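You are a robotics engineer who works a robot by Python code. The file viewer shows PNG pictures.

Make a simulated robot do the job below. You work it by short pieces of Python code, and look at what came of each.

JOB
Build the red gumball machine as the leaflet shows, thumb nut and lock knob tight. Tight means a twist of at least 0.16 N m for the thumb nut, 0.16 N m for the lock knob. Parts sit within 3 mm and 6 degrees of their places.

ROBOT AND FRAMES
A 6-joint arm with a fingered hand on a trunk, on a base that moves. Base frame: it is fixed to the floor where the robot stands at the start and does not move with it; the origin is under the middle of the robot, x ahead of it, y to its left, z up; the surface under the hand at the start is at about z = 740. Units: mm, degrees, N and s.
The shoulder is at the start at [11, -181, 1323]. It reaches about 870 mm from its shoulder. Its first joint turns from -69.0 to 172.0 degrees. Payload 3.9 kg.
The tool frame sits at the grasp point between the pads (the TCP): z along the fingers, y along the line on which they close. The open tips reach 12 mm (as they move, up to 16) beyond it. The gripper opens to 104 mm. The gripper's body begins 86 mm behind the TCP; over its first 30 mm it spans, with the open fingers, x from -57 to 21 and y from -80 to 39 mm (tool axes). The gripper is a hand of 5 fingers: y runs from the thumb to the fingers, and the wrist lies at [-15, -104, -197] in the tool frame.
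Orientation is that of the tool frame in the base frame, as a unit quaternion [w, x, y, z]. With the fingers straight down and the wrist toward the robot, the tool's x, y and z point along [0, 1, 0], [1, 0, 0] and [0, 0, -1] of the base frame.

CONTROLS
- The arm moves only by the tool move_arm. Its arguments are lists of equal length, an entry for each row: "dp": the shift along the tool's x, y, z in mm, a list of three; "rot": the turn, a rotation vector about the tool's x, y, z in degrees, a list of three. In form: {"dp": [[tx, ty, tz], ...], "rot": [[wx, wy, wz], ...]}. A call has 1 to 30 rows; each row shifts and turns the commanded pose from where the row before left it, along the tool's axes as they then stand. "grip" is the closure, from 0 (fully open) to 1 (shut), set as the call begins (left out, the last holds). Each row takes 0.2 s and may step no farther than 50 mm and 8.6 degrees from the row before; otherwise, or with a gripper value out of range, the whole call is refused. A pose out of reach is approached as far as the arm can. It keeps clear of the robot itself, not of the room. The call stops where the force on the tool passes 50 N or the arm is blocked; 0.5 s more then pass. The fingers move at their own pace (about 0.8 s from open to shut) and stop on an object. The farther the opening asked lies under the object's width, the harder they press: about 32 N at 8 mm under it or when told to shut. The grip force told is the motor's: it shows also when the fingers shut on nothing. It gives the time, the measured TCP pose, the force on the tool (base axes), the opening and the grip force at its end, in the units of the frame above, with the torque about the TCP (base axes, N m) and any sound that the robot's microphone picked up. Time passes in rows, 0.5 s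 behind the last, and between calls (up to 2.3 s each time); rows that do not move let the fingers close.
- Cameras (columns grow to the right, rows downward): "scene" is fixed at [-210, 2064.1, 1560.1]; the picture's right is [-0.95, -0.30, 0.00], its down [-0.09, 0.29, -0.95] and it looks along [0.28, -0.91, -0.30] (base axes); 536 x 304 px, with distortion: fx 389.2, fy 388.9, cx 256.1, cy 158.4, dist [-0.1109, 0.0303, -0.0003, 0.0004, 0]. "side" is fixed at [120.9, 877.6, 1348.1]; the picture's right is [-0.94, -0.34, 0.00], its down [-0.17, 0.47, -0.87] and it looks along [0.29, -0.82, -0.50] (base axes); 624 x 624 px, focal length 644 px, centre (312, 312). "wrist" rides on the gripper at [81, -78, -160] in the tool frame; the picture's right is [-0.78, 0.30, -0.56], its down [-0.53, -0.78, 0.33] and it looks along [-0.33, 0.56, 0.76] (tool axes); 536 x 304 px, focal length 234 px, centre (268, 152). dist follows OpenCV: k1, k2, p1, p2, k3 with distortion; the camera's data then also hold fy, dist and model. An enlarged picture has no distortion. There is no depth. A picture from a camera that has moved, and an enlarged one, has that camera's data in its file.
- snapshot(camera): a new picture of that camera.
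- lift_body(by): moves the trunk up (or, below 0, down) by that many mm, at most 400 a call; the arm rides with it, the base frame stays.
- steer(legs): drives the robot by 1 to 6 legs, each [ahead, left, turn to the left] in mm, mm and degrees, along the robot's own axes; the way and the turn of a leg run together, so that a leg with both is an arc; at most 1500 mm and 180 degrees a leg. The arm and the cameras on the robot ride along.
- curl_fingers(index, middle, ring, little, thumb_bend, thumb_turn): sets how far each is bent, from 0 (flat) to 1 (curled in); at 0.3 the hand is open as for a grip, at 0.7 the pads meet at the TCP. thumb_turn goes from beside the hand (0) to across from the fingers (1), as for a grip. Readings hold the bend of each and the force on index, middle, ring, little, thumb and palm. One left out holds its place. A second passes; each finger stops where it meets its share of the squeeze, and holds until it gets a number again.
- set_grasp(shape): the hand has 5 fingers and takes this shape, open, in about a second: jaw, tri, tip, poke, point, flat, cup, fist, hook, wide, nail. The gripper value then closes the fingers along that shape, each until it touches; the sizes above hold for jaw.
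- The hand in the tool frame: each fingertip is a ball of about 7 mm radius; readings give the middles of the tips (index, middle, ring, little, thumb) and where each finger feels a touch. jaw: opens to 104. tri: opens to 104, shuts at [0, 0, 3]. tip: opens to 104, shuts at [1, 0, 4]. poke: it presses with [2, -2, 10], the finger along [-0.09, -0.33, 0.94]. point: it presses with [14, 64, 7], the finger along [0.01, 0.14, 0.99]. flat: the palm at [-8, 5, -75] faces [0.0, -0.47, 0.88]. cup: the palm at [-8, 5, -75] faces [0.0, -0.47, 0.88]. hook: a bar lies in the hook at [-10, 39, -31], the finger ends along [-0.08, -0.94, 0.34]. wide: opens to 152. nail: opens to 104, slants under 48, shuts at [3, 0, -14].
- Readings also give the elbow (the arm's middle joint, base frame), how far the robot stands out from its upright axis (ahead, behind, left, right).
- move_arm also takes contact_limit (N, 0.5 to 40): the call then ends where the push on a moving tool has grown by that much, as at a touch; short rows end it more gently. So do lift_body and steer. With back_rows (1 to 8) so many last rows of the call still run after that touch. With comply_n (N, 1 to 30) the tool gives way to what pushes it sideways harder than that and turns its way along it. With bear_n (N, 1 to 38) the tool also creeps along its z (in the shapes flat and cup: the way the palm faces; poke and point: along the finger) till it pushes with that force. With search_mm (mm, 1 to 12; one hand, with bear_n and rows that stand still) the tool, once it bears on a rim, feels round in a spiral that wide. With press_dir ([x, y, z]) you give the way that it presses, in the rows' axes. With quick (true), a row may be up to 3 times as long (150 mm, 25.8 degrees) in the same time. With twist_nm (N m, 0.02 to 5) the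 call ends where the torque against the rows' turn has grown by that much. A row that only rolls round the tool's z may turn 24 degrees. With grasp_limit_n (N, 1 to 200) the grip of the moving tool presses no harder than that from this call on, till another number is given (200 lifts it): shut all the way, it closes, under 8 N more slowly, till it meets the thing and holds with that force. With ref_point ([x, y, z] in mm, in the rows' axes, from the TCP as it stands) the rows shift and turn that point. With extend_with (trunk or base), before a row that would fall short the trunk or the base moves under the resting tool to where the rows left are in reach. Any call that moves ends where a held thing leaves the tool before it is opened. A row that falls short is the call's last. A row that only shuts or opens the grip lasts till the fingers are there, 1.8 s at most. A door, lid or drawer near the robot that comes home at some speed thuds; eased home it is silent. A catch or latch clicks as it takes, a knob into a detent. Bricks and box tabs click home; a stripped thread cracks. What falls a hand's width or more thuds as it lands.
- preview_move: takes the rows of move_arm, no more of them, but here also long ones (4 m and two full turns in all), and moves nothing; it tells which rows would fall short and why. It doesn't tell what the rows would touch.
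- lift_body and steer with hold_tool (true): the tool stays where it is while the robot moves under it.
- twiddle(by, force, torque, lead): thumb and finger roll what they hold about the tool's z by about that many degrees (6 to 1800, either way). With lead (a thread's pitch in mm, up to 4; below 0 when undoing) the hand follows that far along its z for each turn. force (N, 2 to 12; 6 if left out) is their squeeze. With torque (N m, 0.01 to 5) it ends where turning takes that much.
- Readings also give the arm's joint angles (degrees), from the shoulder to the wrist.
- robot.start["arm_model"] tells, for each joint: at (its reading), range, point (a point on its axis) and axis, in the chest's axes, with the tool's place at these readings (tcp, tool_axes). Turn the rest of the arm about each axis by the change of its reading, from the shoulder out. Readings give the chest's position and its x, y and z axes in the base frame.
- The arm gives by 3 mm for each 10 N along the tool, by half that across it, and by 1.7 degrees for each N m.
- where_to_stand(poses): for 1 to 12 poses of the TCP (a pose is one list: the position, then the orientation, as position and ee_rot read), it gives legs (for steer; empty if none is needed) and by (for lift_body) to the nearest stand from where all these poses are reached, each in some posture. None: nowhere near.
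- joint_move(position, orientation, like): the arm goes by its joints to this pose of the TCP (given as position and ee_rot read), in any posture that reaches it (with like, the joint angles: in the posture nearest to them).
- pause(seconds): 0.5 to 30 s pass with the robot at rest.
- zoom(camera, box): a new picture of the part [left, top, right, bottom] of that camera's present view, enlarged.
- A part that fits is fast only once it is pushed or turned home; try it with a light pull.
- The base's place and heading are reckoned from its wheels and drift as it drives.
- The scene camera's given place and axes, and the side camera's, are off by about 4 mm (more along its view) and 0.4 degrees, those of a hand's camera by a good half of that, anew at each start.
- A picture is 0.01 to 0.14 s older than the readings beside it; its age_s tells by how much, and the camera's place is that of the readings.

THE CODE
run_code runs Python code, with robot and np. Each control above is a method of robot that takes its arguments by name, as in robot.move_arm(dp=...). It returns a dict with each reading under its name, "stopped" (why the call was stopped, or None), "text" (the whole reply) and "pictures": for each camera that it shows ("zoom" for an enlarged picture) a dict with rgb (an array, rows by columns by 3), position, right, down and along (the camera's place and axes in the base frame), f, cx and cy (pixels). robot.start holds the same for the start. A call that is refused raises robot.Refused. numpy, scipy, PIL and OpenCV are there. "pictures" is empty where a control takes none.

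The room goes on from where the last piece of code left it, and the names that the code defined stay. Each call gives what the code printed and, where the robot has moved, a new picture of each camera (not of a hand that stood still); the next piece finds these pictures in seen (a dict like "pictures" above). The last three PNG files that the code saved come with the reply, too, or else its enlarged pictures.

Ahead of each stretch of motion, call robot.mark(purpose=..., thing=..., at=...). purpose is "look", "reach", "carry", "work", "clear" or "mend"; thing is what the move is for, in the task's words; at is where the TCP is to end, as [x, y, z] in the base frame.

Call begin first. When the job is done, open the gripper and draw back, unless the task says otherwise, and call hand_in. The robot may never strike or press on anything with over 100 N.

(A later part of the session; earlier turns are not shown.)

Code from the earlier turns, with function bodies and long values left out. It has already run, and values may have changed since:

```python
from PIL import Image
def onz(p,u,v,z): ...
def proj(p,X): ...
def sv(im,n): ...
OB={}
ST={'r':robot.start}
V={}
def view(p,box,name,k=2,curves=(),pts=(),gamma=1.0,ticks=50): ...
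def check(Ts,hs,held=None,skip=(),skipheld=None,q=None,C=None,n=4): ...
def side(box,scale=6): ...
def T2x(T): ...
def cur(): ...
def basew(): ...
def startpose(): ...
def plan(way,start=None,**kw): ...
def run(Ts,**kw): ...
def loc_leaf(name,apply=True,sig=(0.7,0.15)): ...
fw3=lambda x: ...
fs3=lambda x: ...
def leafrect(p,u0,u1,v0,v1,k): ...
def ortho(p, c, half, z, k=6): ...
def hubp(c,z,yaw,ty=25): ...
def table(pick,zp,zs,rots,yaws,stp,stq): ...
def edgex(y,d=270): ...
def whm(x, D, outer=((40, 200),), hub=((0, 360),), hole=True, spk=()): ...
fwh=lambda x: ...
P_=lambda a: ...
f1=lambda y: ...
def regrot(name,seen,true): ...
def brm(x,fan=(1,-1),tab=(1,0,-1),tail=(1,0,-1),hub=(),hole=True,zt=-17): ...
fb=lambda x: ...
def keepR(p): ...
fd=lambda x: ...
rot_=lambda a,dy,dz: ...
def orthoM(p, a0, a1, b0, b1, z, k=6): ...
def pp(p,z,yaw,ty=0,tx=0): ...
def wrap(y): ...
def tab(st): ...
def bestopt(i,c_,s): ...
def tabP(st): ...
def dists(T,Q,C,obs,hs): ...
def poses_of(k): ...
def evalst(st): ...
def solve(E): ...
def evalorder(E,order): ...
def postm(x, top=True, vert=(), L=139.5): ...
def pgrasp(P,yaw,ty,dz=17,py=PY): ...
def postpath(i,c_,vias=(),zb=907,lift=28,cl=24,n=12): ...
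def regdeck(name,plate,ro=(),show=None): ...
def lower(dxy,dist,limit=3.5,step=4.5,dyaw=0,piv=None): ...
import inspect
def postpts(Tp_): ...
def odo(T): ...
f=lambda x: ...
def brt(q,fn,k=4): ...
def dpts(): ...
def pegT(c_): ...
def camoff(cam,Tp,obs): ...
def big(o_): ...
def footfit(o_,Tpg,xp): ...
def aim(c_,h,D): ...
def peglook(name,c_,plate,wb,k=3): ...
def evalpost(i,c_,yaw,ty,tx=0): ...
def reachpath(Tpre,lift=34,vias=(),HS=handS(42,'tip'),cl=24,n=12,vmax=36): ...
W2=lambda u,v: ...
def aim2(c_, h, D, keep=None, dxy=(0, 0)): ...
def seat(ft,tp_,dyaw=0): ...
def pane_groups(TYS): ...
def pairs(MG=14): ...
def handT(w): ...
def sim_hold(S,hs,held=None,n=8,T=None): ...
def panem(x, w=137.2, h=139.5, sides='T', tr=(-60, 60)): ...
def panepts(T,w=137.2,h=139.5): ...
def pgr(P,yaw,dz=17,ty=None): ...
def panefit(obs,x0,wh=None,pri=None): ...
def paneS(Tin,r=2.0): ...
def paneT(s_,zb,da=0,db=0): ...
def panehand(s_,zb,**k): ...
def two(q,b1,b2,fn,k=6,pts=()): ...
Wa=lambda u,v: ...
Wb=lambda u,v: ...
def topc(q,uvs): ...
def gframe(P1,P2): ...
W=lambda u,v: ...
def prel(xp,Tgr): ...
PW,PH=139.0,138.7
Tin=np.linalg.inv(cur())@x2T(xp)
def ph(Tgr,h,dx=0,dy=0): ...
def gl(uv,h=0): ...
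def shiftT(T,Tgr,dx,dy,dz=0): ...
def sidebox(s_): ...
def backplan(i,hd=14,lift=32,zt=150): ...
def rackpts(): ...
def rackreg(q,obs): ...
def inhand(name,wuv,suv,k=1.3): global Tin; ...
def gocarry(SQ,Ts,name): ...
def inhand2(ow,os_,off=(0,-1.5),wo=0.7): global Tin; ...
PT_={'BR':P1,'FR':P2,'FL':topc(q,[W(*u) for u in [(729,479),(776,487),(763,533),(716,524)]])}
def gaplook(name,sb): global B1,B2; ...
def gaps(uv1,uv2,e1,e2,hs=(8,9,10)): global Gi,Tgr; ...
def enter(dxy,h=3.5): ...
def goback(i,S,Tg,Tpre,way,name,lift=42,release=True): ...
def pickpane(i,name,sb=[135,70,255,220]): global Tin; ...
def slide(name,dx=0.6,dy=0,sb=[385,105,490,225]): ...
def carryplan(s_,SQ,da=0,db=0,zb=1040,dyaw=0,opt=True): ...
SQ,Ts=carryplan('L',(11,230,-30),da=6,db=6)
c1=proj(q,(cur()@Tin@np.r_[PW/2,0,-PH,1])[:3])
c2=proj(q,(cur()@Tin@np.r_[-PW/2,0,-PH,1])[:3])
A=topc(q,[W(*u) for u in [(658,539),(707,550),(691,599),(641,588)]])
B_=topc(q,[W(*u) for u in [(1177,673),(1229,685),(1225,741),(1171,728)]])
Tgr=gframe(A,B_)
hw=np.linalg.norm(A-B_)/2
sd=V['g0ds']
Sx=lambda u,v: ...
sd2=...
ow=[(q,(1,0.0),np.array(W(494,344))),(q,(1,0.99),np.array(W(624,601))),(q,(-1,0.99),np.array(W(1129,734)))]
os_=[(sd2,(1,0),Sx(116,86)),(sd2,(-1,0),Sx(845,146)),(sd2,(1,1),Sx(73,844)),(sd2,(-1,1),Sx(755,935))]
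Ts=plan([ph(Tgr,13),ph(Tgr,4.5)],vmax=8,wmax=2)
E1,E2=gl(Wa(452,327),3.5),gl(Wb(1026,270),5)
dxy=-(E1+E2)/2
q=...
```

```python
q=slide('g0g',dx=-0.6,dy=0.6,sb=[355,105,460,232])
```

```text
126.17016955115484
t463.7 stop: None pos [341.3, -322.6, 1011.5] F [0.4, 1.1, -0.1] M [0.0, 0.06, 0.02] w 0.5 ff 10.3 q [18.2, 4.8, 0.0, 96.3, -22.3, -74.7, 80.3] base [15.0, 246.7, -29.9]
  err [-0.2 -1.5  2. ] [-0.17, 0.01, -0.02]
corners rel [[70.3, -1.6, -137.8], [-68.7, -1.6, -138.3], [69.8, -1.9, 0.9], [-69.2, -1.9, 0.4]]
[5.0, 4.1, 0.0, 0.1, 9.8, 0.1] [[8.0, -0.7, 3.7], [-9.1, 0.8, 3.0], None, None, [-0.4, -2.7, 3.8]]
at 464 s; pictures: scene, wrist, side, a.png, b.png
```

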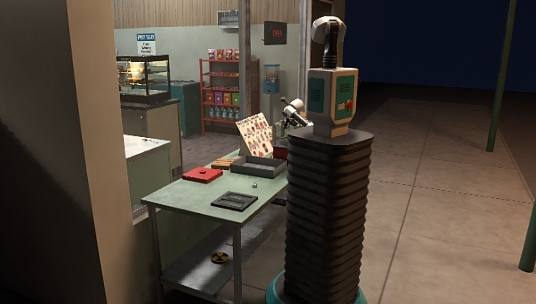

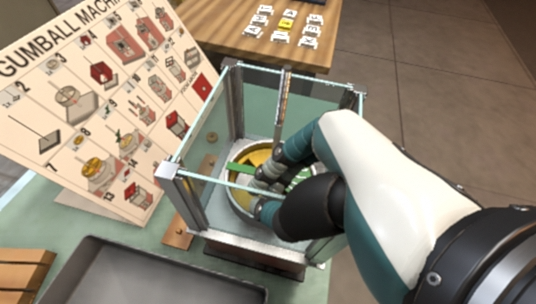

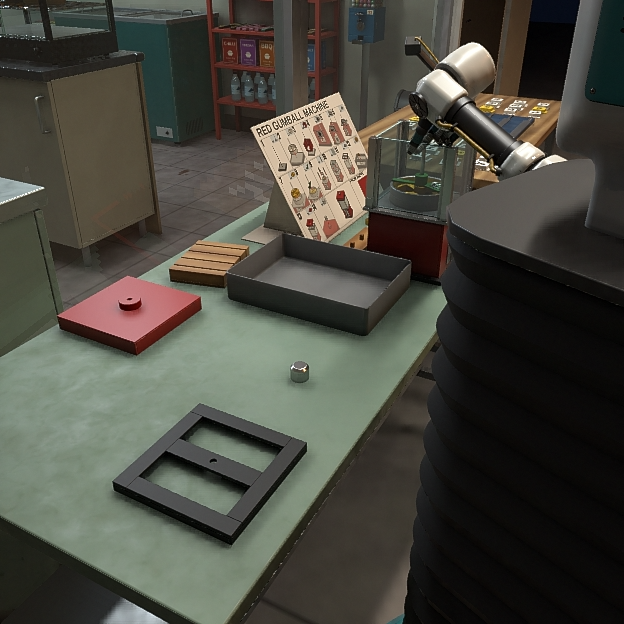

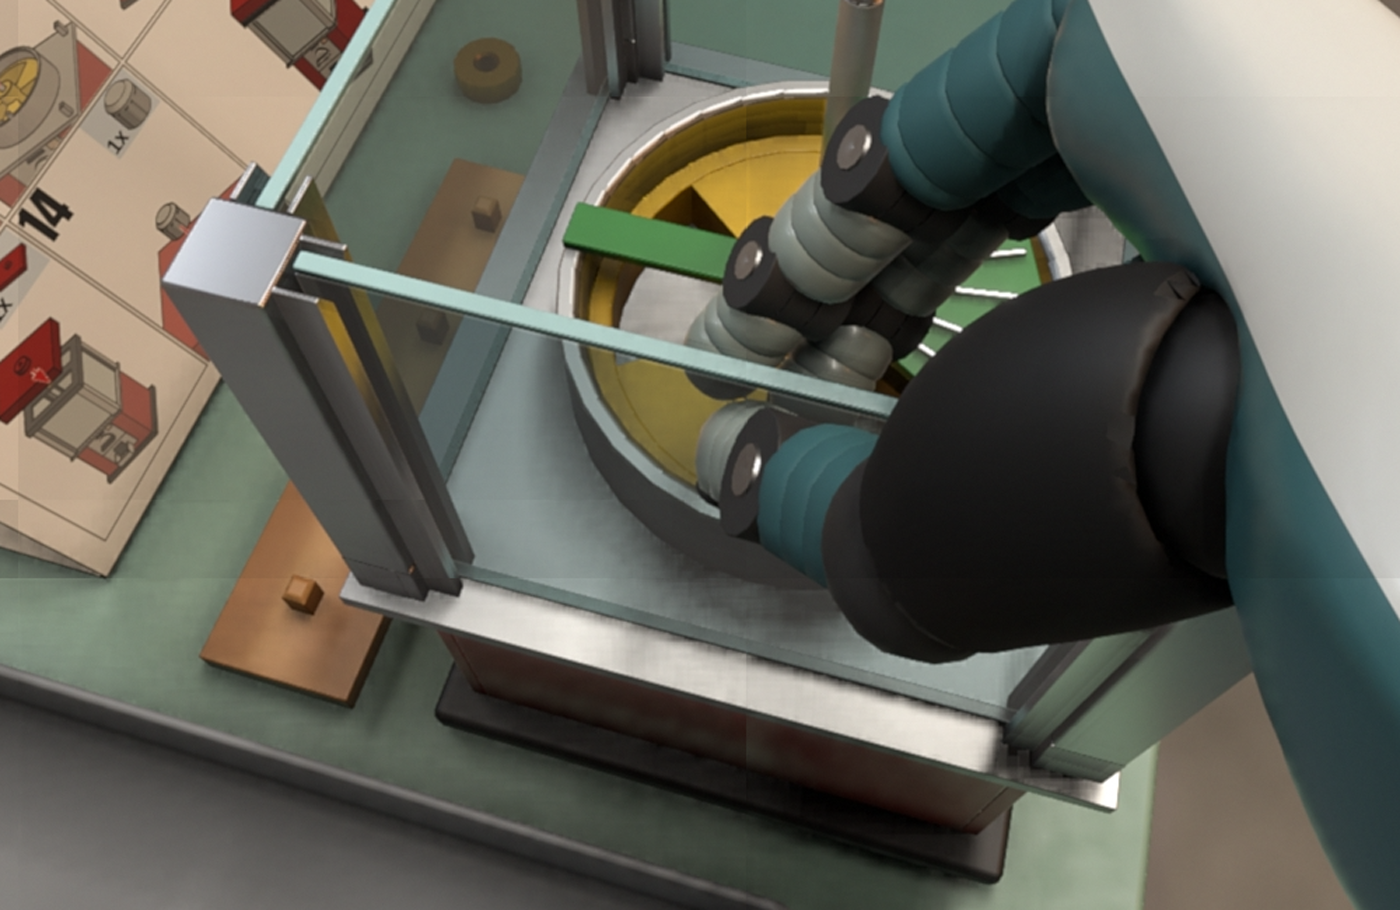

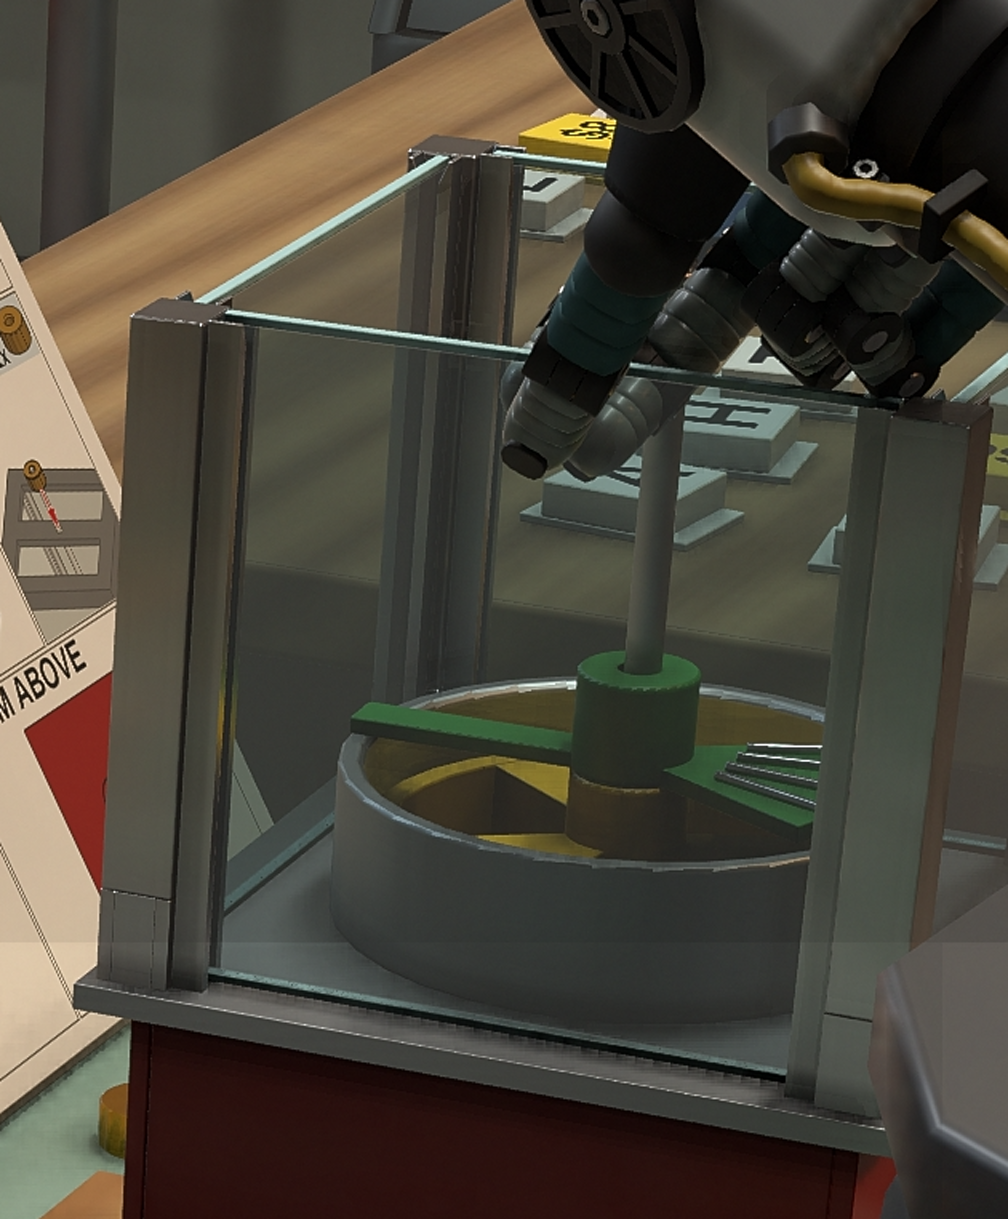

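```python
sF_=side([105,395,315,550],scale=6);V['frs']=sF_
Image.fromarray(sF_['rgb']).point(lambda v:min(255,int((v/255)**0.55*300))).save('a.png')
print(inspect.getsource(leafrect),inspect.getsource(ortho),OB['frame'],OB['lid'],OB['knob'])
view(V['p1c'],(560,230,1220,730),'b.png',k=2.2)
```

```text
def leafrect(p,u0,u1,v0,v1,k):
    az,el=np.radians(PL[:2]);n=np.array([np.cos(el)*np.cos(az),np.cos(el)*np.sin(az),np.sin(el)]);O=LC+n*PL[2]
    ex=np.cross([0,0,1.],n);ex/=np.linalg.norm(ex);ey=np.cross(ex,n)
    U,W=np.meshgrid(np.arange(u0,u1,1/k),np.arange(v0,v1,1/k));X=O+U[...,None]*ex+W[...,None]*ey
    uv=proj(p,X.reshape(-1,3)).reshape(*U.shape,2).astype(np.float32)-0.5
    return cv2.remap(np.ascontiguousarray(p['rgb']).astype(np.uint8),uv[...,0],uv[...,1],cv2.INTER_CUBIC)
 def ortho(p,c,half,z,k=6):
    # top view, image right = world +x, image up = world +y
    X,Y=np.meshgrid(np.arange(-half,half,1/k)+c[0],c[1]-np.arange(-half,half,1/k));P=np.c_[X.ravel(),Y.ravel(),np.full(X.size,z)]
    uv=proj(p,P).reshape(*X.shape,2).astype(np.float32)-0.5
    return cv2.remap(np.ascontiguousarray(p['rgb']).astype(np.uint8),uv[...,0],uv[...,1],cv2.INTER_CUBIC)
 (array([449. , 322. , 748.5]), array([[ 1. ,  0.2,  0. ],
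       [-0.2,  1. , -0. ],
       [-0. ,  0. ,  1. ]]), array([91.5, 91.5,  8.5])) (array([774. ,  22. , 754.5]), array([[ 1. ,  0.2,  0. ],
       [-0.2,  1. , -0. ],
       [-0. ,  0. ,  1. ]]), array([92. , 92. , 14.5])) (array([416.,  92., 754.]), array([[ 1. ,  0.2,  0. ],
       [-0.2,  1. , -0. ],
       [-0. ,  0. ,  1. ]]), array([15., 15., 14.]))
at 464 s; pictures: a.png, b.png
```

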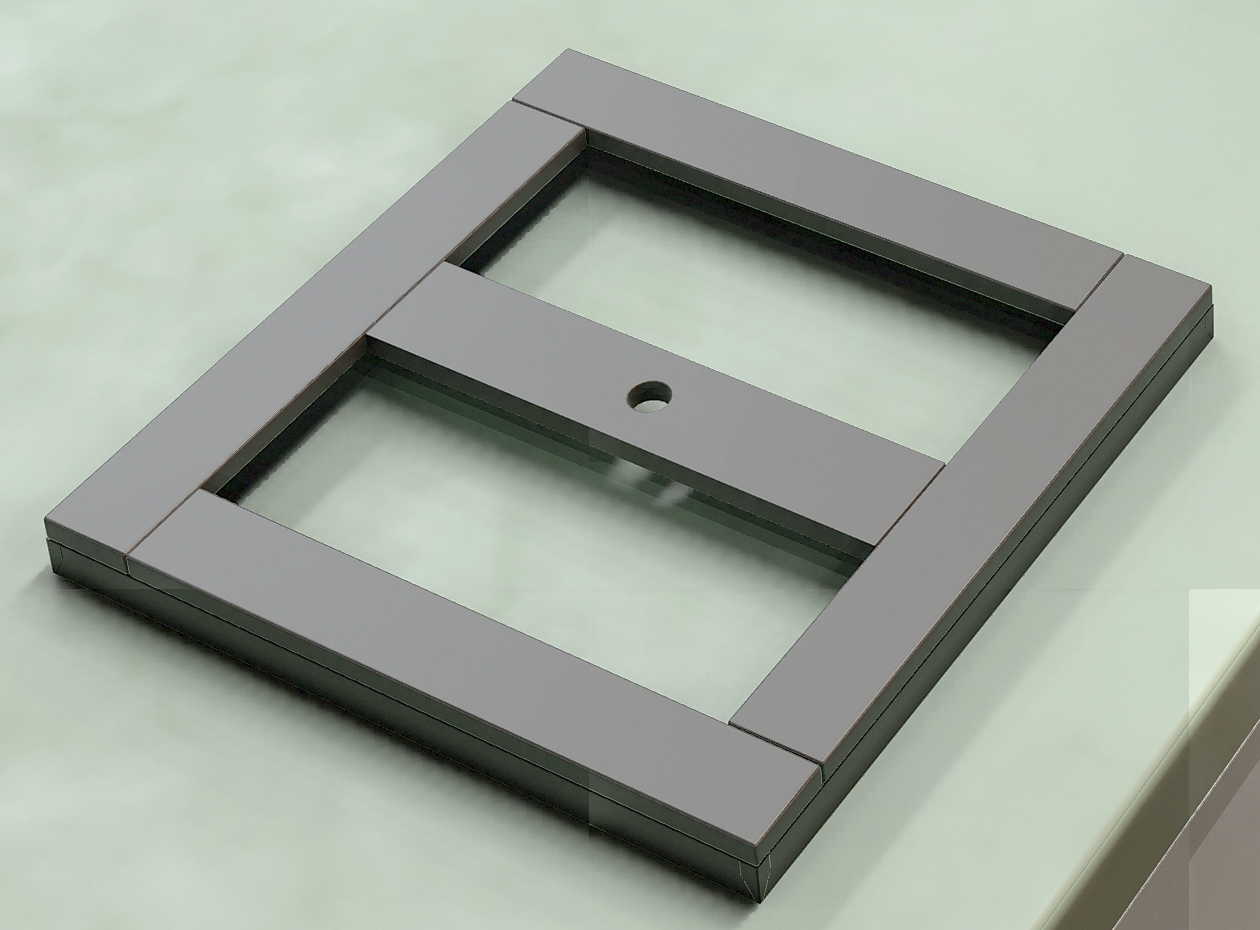

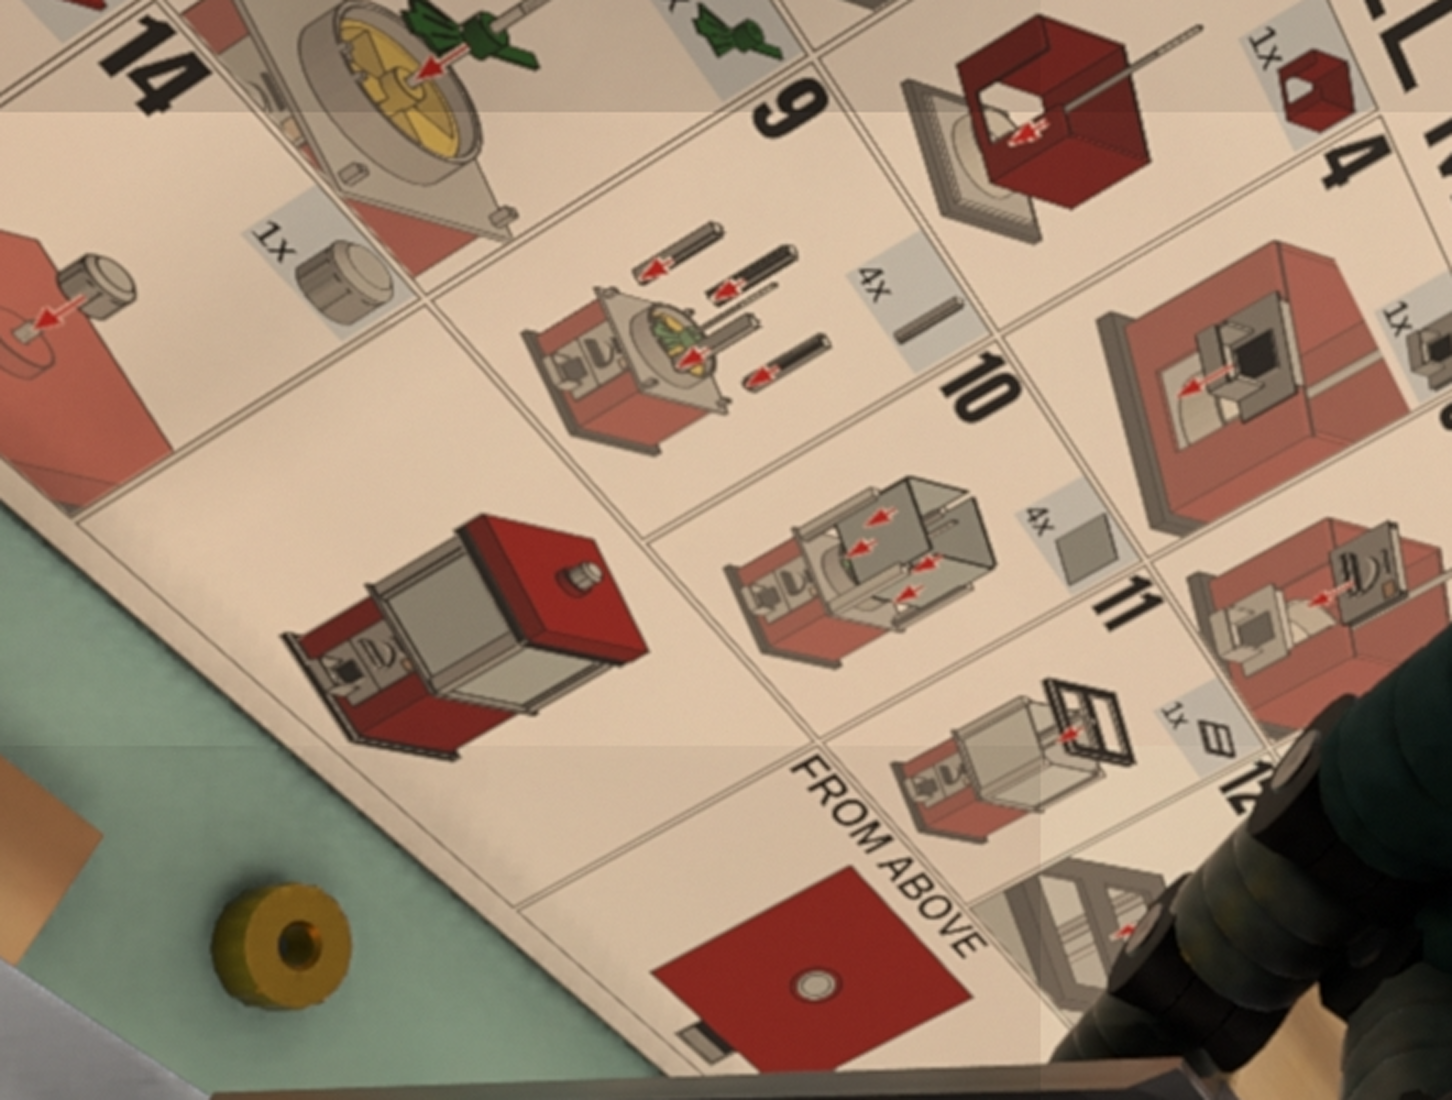

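```python
print(onz(sF_,760,903,742),onz(sF_,52,574,742),onz(sF_,1213,337,742))
for z in (757,758,759):
    P=np.array([onz(sF_,*u,z) for u in [(568,48),(1211,285),(756,847),(44,517)]]);Cb=np.array([onz(sF_,*u,z) for u in [(443,261),(944,463),(876,546),(366,336)]])
    print(z,P.round(1).tolist(),np.linalg.norm(P-np.roll(P,1,0),axis=1).round(1),np.linalg.norm(Cb-np.roll(Cb,1,0),axis=1).round(1),np.degrees(np.arctan2(*(P[0]-P[1])[1::-1])).round(2),onz(sF_,649,397,z).round(1),np.linalg.norm(onz(sF_,627,399,z)-onz(sF_,672,395,z)).round(1))
ims=[leafrect(V[n],-210,210,-150,150,3.2) for n in ('g0e',)]
Image.fromarray(ims[0]).save('a.png')
Image.fromarray(leafrect(V['p3f'],40,210,-80,60,8)).save('b.png')
```

```text
[373.  426.2 742. ] [551.8 399.9 742. ] [346.3 247.4 742. ]
757 [[525.3, 220.0, 757.0], [346.9, 247.1, 757.0], [373.1, 425.7, 757.0], [552.0, 398.5, 757.0]] [180.5 180.5 180.5 181. ] [ 28.  135.   27.3 134.7] -8.64 [449.4 322.9 757. ] 9.7
758 [[524.6, 221.1, 758.0], [346.5, 248.1, 758.0], [372.6, 426.4, 758.0], [551.3, 399.3, 758.0]] [180.2 180.2 180.2 180.7] [ 27.9 134.7  27.2 134.5] -8.64 [448.9 323.8 758. ] 9.7
759 [[523.9, 222.2, 759.0], [346.1, 249.2, 759.0], [372.2, 427.2, 759.0], [550.5, 400.1, 759.0]] [179.9 179.9 179.9 180.4] [ 27.9 134.5  27.2 134.3] -8.64 [448.3 324.8 759. ] 9.7
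at 464 s; pictures: a.png, b.png
```

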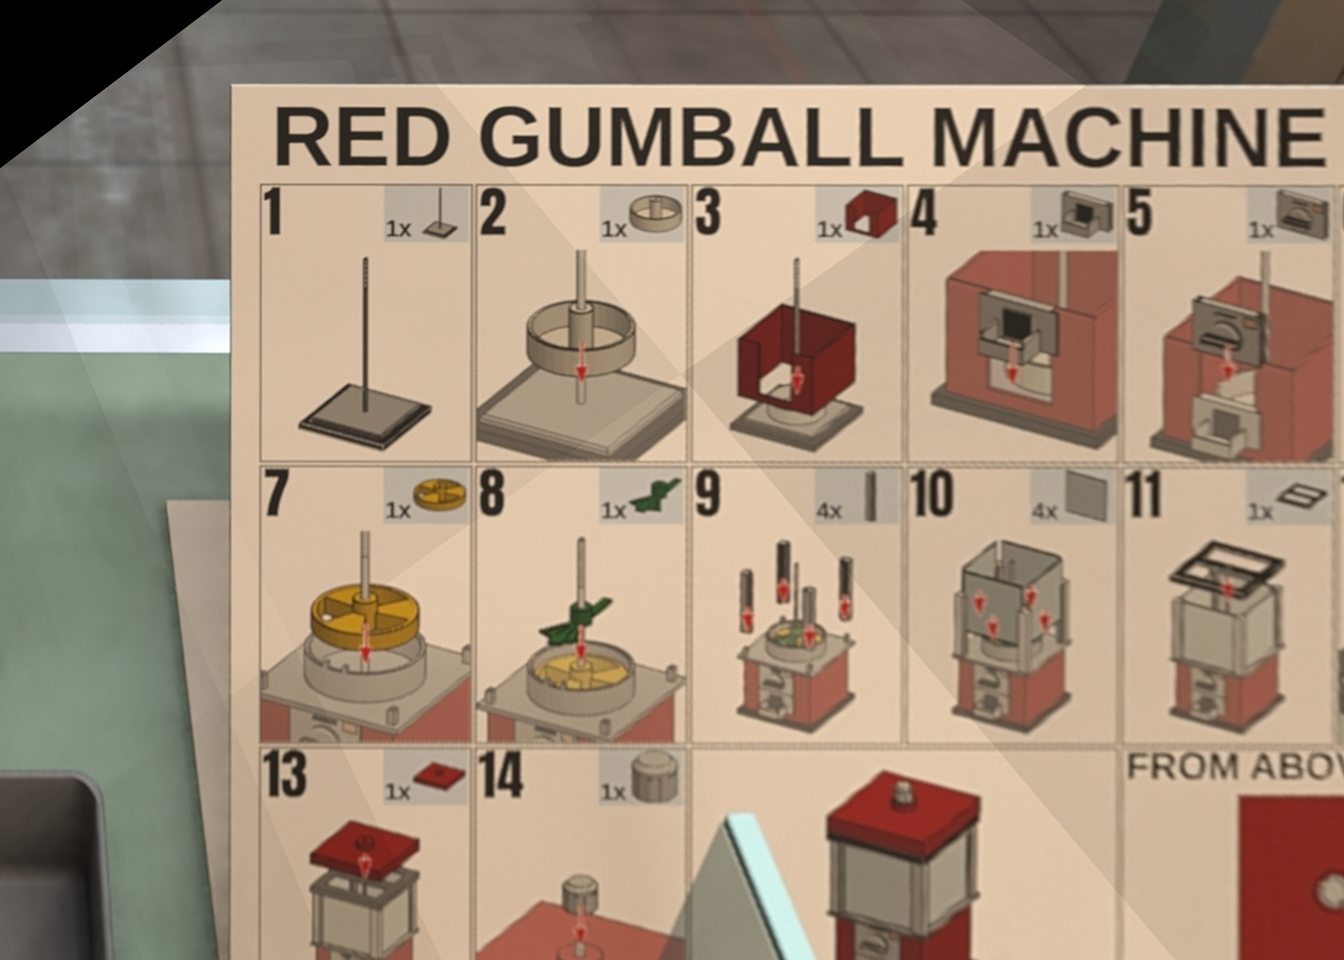

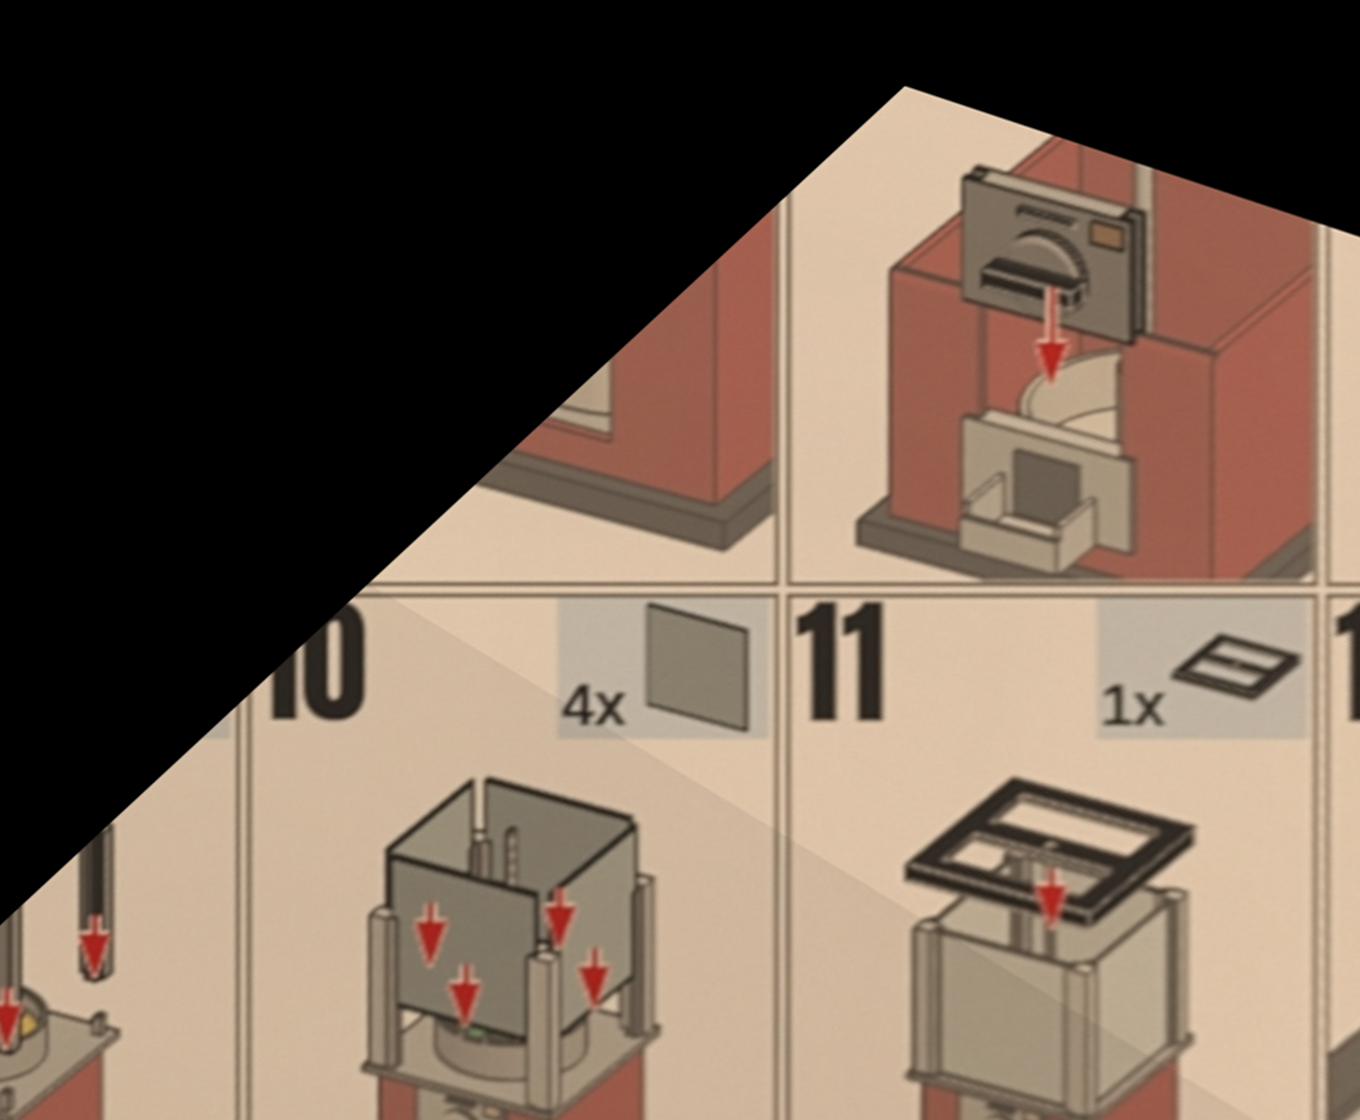

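```python
import inspect
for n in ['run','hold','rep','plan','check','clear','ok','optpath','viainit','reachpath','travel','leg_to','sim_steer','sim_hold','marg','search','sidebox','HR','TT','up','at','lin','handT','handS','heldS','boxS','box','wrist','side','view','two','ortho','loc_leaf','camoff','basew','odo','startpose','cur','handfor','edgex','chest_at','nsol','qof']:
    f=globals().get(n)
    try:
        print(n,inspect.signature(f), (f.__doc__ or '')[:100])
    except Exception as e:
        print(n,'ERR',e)
print(list(OB.keys()))
print(basew()); print(cur())
```

```text
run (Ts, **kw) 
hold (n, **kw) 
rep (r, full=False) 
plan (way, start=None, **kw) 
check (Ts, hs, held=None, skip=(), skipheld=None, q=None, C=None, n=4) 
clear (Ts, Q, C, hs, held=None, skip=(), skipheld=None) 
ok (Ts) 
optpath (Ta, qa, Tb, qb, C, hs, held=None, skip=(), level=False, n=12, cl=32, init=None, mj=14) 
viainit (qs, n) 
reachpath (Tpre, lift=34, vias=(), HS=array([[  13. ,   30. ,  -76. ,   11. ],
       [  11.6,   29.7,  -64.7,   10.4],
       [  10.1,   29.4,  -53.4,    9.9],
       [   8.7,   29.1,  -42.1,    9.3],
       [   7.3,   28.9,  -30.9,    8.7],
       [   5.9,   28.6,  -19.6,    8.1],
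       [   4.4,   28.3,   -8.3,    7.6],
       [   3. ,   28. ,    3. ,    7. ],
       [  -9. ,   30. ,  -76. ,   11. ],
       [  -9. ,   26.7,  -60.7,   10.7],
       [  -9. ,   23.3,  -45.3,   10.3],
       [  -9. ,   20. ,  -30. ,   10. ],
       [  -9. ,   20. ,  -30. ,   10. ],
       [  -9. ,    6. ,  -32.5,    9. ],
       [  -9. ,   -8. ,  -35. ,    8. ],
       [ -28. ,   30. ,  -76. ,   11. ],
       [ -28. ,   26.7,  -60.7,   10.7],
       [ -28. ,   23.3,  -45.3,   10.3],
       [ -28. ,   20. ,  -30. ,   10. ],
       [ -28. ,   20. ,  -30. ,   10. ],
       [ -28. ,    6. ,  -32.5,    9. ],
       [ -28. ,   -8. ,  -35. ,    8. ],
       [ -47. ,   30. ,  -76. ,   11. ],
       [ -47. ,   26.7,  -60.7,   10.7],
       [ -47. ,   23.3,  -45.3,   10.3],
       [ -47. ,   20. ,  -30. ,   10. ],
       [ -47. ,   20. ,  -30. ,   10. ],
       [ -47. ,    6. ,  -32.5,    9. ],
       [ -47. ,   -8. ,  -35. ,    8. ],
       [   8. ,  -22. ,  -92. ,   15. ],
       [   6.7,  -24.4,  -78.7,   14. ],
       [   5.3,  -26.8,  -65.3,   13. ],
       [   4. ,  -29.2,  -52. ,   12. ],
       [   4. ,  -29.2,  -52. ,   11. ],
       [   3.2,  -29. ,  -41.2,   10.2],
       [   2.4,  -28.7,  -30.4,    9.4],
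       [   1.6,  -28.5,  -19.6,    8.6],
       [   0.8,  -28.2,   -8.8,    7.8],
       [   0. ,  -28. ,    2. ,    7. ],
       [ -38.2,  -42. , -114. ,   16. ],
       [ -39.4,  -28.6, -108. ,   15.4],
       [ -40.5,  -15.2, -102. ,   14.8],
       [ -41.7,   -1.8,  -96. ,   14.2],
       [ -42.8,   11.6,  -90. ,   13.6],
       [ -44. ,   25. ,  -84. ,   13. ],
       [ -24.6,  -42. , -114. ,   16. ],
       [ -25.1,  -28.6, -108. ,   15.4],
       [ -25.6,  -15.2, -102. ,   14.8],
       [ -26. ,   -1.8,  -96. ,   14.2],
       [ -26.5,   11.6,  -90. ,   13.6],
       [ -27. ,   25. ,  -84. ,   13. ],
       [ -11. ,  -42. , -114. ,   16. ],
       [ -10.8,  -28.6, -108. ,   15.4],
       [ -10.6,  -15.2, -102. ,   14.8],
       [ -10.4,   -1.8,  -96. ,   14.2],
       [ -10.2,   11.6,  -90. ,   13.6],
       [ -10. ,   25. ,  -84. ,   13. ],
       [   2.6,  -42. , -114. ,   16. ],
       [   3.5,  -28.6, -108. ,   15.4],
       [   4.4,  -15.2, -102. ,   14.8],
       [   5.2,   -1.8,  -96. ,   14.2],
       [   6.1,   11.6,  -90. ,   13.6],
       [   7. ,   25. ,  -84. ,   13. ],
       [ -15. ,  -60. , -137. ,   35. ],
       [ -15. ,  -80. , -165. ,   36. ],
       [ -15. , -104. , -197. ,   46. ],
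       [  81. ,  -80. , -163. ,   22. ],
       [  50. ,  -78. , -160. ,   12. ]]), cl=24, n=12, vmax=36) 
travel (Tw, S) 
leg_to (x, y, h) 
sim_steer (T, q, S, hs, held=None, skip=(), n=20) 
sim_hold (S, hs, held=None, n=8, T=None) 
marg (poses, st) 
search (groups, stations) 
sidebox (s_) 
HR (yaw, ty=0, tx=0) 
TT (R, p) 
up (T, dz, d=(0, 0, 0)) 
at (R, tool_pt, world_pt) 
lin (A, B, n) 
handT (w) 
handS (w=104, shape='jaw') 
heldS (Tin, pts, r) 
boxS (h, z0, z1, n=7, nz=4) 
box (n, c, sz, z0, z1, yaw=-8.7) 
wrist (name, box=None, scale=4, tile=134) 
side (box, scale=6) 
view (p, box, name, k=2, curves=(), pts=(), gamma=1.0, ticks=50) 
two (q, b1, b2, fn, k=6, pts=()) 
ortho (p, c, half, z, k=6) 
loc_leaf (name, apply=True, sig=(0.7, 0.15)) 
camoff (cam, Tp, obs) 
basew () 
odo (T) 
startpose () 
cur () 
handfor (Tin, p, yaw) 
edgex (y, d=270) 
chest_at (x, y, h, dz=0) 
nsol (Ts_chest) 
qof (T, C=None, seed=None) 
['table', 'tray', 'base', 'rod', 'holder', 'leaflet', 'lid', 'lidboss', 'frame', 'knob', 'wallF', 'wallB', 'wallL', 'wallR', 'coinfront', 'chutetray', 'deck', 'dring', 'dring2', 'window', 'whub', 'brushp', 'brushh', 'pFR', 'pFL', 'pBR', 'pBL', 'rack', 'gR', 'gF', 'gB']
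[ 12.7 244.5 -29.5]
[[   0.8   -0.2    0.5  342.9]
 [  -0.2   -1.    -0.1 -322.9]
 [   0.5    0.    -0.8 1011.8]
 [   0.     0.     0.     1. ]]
at 464 s; pictures: none, as the robot has not moved
```

```python
np.set_printoptions(precision=2,suppress=True,linewidth=160)
import dis
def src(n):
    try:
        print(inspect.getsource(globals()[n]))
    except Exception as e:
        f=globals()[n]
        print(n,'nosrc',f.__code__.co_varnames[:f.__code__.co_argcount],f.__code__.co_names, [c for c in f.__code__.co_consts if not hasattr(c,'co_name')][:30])
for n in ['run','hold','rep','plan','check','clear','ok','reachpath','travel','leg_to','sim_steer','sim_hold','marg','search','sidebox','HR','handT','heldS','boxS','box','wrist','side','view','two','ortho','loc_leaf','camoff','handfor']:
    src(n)
```

```text
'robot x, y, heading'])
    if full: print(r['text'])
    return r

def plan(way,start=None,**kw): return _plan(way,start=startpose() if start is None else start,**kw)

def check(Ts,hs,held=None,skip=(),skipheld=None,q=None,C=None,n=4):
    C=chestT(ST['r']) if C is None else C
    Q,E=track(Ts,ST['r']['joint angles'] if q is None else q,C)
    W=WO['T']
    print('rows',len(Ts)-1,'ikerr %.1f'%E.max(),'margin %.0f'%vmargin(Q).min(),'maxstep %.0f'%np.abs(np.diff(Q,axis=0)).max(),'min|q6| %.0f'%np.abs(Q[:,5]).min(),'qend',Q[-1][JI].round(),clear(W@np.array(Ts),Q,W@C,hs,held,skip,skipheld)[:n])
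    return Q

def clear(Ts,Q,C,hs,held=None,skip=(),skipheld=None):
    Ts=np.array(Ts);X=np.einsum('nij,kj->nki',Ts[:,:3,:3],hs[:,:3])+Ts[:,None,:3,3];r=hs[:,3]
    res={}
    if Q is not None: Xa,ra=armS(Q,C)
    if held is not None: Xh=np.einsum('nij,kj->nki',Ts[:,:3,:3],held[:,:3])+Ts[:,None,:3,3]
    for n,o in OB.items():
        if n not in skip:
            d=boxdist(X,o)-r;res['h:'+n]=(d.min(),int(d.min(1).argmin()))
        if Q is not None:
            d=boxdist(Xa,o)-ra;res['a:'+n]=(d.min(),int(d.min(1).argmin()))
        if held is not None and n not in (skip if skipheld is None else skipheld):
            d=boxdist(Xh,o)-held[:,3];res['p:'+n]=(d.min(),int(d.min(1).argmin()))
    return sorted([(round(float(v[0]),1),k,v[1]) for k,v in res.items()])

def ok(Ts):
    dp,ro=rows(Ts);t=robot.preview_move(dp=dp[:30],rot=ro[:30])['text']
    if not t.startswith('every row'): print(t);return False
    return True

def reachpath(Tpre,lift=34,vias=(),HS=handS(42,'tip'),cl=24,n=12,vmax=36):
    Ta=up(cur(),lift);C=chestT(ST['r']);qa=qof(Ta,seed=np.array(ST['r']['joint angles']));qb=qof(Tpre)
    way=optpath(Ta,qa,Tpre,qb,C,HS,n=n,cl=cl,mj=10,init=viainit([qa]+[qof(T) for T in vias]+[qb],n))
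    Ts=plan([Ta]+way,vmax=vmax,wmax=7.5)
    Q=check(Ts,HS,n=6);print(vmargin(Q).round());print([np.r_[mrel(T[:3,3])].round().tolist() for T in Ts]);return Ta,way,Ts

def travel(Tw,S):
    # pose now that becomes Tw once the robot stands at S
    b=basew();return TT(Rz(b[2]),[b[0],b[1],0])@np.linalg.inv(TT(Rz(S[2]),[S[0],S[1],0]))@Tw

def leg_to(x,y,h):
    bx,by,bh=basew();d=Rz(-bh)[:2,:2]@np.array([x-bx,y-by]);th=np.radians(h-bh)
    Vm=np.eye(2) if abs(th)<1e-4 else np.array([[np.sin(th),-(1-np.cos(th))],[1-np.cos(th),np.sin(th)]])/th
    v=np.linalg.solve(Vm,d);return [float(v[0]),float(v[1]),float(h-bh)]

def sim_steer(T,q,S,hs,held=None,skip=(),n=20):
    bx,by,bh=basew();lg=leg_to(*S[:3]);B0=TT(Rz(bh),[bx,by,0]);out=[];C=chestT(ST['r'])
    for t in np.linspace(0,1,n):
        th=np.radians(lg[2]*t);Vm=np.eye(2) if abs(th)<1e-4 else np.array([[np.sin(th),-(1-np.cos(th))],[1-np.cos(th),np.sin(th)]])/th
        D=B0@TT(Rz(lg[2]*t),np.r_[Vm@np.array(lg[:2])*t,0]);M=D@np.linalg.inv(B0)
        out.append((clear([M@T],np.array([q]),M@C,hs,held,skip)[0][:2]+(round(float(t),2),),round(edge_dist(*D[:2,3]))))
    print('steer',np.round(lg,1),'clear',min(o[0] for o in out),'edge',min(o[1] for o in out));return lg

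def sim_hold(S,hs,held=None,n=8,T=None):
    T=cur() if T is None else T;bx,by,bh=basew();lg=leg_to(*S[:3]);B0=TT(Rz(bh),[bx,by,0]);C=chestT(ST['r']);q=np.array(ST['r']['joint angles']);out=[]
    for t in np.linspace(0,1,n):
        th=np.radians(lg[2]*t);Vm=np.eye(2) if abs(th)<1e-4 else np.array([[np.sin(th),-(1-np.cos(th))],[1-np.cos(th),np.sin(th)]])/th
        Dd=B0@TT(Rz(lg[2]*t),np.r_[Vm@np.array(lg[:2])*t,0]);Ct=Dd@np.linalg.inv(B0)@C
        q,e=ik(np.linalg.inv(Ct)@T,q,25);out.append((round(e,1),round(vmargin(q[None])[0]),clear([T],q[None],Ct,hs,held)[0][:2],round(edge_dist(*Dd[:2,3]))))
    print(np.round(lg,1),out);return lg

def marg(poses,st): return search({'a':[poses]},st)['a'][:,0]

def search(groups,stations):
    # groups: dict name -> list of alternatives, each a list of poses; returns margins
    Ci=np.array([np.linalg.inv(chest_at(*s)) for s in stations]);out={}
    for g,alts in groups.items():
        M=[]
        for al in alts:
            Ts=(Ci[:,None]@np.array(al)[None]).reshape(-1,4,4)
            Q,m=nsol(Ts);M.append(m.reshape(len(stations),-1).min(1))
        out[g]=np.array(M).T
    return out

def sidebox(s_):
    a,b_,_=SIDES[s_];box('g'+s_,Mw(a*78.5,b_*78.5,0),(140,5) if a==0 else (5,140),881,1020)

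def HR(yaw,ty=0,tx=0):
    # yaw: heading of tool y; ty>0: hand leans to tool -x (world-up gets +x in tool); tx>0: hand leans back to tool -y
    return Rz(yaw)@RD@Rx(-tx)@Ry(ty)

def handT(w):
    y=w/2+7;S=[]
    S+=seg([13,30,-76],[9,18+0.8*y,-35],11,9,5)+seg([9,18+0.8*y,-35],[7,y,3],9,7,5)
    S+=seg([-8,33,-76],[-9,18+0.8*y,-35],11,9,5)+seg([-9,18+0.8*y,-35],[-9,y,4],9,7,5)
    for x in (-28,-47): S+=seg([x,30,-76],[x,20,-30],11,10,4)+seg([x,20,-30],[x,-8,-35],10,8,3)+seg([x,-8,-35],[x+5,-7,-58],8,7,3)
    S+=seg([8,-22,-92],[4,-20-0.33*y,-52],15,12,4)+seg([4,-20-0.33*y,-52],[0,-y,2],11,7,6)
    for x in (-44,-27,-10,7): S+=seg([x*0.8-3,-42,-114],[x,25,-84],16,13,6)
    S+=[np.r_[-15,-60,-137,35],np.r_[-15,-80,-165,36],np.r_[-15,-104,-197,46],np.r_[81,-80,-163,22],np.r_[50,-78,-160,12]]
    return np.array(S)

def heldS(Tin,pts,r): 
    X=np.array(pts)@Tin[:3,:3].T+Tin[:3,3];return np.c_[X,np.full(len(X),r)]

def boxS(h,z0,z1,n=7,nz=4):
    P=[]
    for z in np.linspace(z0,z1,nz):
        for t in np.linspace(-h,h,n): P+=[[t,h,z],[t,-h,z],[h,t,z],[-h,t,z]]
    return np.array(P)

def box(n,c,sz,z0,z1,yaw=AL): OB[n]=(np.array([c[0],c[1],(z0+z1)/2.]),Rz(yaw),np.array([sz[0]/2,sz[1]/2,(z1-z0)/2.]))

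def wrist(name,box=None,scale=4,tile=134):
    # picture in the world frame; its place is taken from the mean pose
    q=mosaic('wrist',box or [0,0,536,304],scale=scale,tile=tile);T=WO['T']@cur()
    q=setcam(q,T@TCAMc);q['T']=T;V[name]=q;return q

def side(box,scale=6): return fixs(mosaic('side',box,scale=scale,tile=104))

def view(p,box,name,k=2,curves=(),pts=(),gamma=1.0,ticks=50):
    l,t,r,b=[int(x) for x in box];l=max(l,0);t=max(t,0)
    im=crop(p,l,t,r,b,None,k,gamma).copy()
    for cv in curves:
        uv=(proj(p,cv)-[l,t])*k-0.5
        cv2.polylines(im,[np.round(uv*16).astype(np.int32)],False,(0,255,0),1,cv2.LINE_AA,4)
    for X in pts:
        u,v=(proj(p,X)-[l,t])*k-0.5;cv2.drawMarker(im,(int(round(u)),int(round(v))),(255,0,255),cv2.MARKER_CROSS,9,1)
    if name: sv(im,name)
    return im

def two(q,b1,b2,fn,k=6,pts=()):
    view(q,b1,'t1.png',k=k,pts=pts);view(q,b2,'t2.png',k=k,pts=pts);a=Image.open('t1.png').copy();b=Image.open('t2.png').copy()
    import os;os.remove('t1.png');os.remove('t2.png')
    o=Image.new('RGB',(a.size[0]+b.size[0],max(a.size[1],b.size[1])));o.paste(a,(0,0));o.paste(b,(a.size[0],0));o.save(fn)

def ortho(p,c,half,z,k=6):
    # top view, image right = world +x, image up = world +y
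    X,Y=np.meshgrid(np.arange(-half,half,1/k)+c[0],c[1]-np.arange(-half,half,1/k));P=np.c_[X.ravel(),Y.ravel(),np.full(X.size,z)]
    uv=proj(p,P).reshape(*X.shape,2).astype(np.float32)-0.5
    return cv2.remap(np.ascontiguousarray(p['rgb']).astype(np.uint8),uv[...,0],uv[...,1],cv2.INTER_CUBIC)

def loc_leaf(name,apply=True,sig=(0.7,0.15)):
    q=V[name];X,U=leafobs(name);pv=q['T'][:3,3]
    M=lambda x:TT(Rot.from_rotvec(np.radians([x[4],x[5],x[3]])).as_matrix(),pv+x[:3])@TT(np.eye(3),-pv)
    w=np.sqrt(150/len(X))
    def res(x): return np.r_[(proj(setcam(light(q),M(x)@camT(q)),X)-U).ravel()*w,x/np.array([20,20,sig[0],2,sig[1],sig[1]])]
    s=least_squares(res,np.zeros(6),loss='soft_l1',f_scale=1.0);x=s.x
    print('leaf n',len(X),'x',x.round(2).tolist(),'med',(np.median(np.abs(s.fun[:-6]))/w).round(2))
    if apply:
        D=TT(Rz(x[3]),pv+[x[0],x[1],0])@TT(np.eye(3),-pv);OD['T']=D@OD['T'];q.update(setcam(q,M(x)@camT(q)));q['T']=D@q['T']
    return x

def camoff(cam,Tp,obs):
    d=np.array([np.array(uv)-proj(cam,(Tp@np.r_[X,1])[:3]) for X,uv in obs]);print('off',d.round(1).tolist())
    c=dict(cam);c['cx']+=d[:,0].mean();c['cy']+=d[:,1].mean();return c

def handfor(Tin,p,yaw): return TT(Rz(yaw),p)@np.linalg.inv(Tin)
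at 464 s; pictures: none, as the robot has not moved
```

```python
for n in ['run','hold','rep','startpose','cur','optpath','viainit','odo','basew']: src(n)
print(ST['r']['text'][:1500])
q=side([230,150,420,340],scale=4)
sv(q['rgb'],'a.png')
```

```text
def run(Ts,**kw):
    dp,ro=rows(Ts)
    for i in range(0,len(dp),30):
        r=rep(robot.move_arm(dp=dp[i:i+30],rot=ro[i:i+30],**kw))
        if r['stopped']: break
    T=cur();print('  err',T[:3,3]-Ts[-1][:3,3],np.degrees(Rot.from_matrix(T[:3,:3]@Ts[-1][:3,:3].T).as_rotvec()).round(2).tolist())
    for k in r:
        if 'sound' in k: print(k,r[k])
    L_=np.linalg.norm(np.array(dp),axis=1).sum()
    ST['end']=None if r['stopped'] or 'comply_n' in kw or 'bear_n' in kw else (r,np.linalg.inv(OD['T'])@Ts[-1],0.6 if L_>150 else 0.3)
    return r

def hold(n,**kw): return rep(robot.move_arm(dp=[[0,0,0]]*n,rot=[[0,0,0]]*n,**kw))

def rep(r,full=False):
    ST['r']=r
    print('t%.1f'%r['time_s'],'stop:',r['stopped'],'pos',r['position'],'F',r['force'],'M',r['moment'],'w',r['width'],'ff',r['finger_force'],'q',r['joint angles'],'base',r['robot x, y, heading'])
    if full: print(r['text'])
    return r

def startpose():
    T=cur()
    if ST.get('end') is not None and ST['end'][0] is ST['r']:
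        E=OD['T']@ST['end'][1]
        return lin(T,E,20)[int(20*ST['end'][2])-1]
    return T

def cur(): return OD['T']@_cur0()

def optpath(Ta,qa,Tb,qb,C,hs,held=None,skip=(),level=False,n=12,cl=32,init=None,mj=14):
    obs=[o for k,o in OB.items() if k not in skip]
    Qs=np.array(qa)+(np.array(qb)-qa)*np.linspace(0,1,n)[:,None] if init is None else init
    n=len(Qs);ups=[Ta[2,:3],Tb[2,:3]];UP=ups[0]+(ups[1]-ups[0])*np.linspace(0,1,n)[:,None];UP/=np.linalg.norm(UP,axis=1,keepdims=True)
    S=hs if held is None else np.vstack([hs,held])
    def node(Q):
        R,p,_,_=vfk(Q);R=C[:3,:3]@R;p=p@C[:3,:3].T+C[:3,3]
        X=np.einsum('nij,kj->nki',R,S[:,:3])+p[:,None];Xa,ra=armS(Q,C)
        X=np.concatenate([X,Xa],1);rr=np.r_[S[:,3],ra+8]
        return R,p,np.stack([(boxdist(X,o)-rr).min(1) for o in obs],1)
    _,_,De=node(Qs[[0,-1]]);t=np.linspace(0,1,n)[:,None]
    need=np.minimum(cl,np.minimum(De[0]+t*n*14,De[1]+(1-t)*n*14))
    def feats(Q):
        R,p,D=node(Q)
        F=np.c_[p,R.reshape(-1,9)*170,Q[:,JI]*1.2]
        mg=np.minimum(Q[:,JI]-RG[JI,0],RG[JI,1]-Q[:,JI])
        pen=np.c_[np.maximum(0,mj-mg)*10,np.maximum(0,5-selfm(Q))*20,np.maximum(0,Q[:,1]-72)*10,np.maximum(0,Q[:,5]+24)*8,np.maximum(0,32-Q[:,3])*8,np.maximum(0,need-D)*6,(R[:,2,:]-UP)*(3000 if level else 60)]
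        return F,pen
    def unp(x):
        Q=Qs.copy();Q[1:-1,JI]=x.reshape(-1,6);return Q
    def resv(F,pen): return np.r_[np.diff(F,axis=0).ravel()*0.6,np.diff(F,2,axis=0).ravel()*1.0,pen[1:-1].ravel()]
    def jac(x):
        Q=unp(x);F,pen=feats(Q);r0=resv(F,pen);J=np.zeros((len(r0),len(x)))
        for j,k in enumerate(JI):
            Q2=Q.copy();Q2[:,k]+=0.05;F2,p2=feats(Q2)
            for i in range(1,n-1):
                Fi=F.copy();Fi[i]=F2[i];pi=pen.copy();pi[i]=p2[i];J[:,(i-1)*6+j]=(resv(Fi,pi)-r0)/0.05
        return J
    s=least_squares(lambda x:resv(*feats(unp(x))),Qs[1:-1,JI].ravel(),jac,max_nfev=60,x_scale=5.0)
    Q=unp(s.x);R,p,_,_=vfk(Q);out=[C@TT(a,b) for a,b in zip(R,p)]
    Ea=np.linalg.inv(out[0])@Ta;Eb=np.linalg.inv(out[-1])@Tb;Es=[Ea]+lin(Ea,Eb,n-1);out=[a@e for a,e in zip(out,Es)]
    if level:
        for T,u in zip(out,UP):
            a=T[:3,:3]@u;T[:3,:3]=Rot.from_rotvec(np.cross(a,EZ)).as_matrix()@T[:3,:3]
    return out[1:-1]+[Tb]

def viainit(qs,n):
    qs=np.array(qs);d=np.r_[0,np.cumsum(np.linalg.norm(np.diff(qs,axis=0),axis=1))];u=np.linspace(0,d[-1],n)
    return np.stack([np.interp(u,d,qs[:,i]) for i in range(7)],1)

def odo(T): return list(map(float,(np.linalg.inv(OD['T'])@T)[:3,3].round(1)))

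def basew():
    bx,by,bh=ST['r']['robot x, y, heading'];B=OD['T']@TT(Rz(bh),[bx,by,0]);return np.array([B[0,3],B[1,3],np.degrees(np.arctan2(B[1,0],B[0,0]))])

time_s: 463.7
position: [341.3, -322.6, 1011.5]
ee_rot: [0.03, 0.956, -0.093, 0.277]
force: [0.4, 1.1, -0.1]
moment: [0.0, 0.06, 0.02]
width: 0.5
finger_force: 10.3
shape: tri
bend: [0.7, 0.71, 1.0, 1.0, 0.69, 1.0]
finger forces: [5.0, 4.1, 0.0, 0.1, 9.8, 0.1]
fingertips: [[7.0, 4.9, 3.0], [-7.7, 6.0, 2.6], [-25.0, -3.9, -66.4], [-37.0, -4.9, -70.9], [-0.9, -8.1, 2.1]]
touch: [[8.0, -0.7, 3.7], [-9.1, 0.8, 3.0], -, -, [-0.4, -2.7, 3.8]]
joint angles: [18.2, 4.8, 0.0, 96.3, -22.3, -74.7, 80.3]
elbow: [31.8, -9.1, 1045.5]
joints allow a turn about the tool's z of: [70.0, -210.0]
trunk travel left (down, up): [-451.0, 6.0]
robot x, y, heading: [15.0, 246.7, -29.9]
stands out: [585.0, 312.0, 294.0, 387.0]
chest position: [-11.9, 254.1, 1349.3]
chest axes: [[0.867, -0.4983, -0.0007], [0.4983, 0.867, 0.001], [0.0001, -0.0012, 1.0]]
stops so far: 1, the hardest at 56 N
at 464 s; pictures: a.png
```

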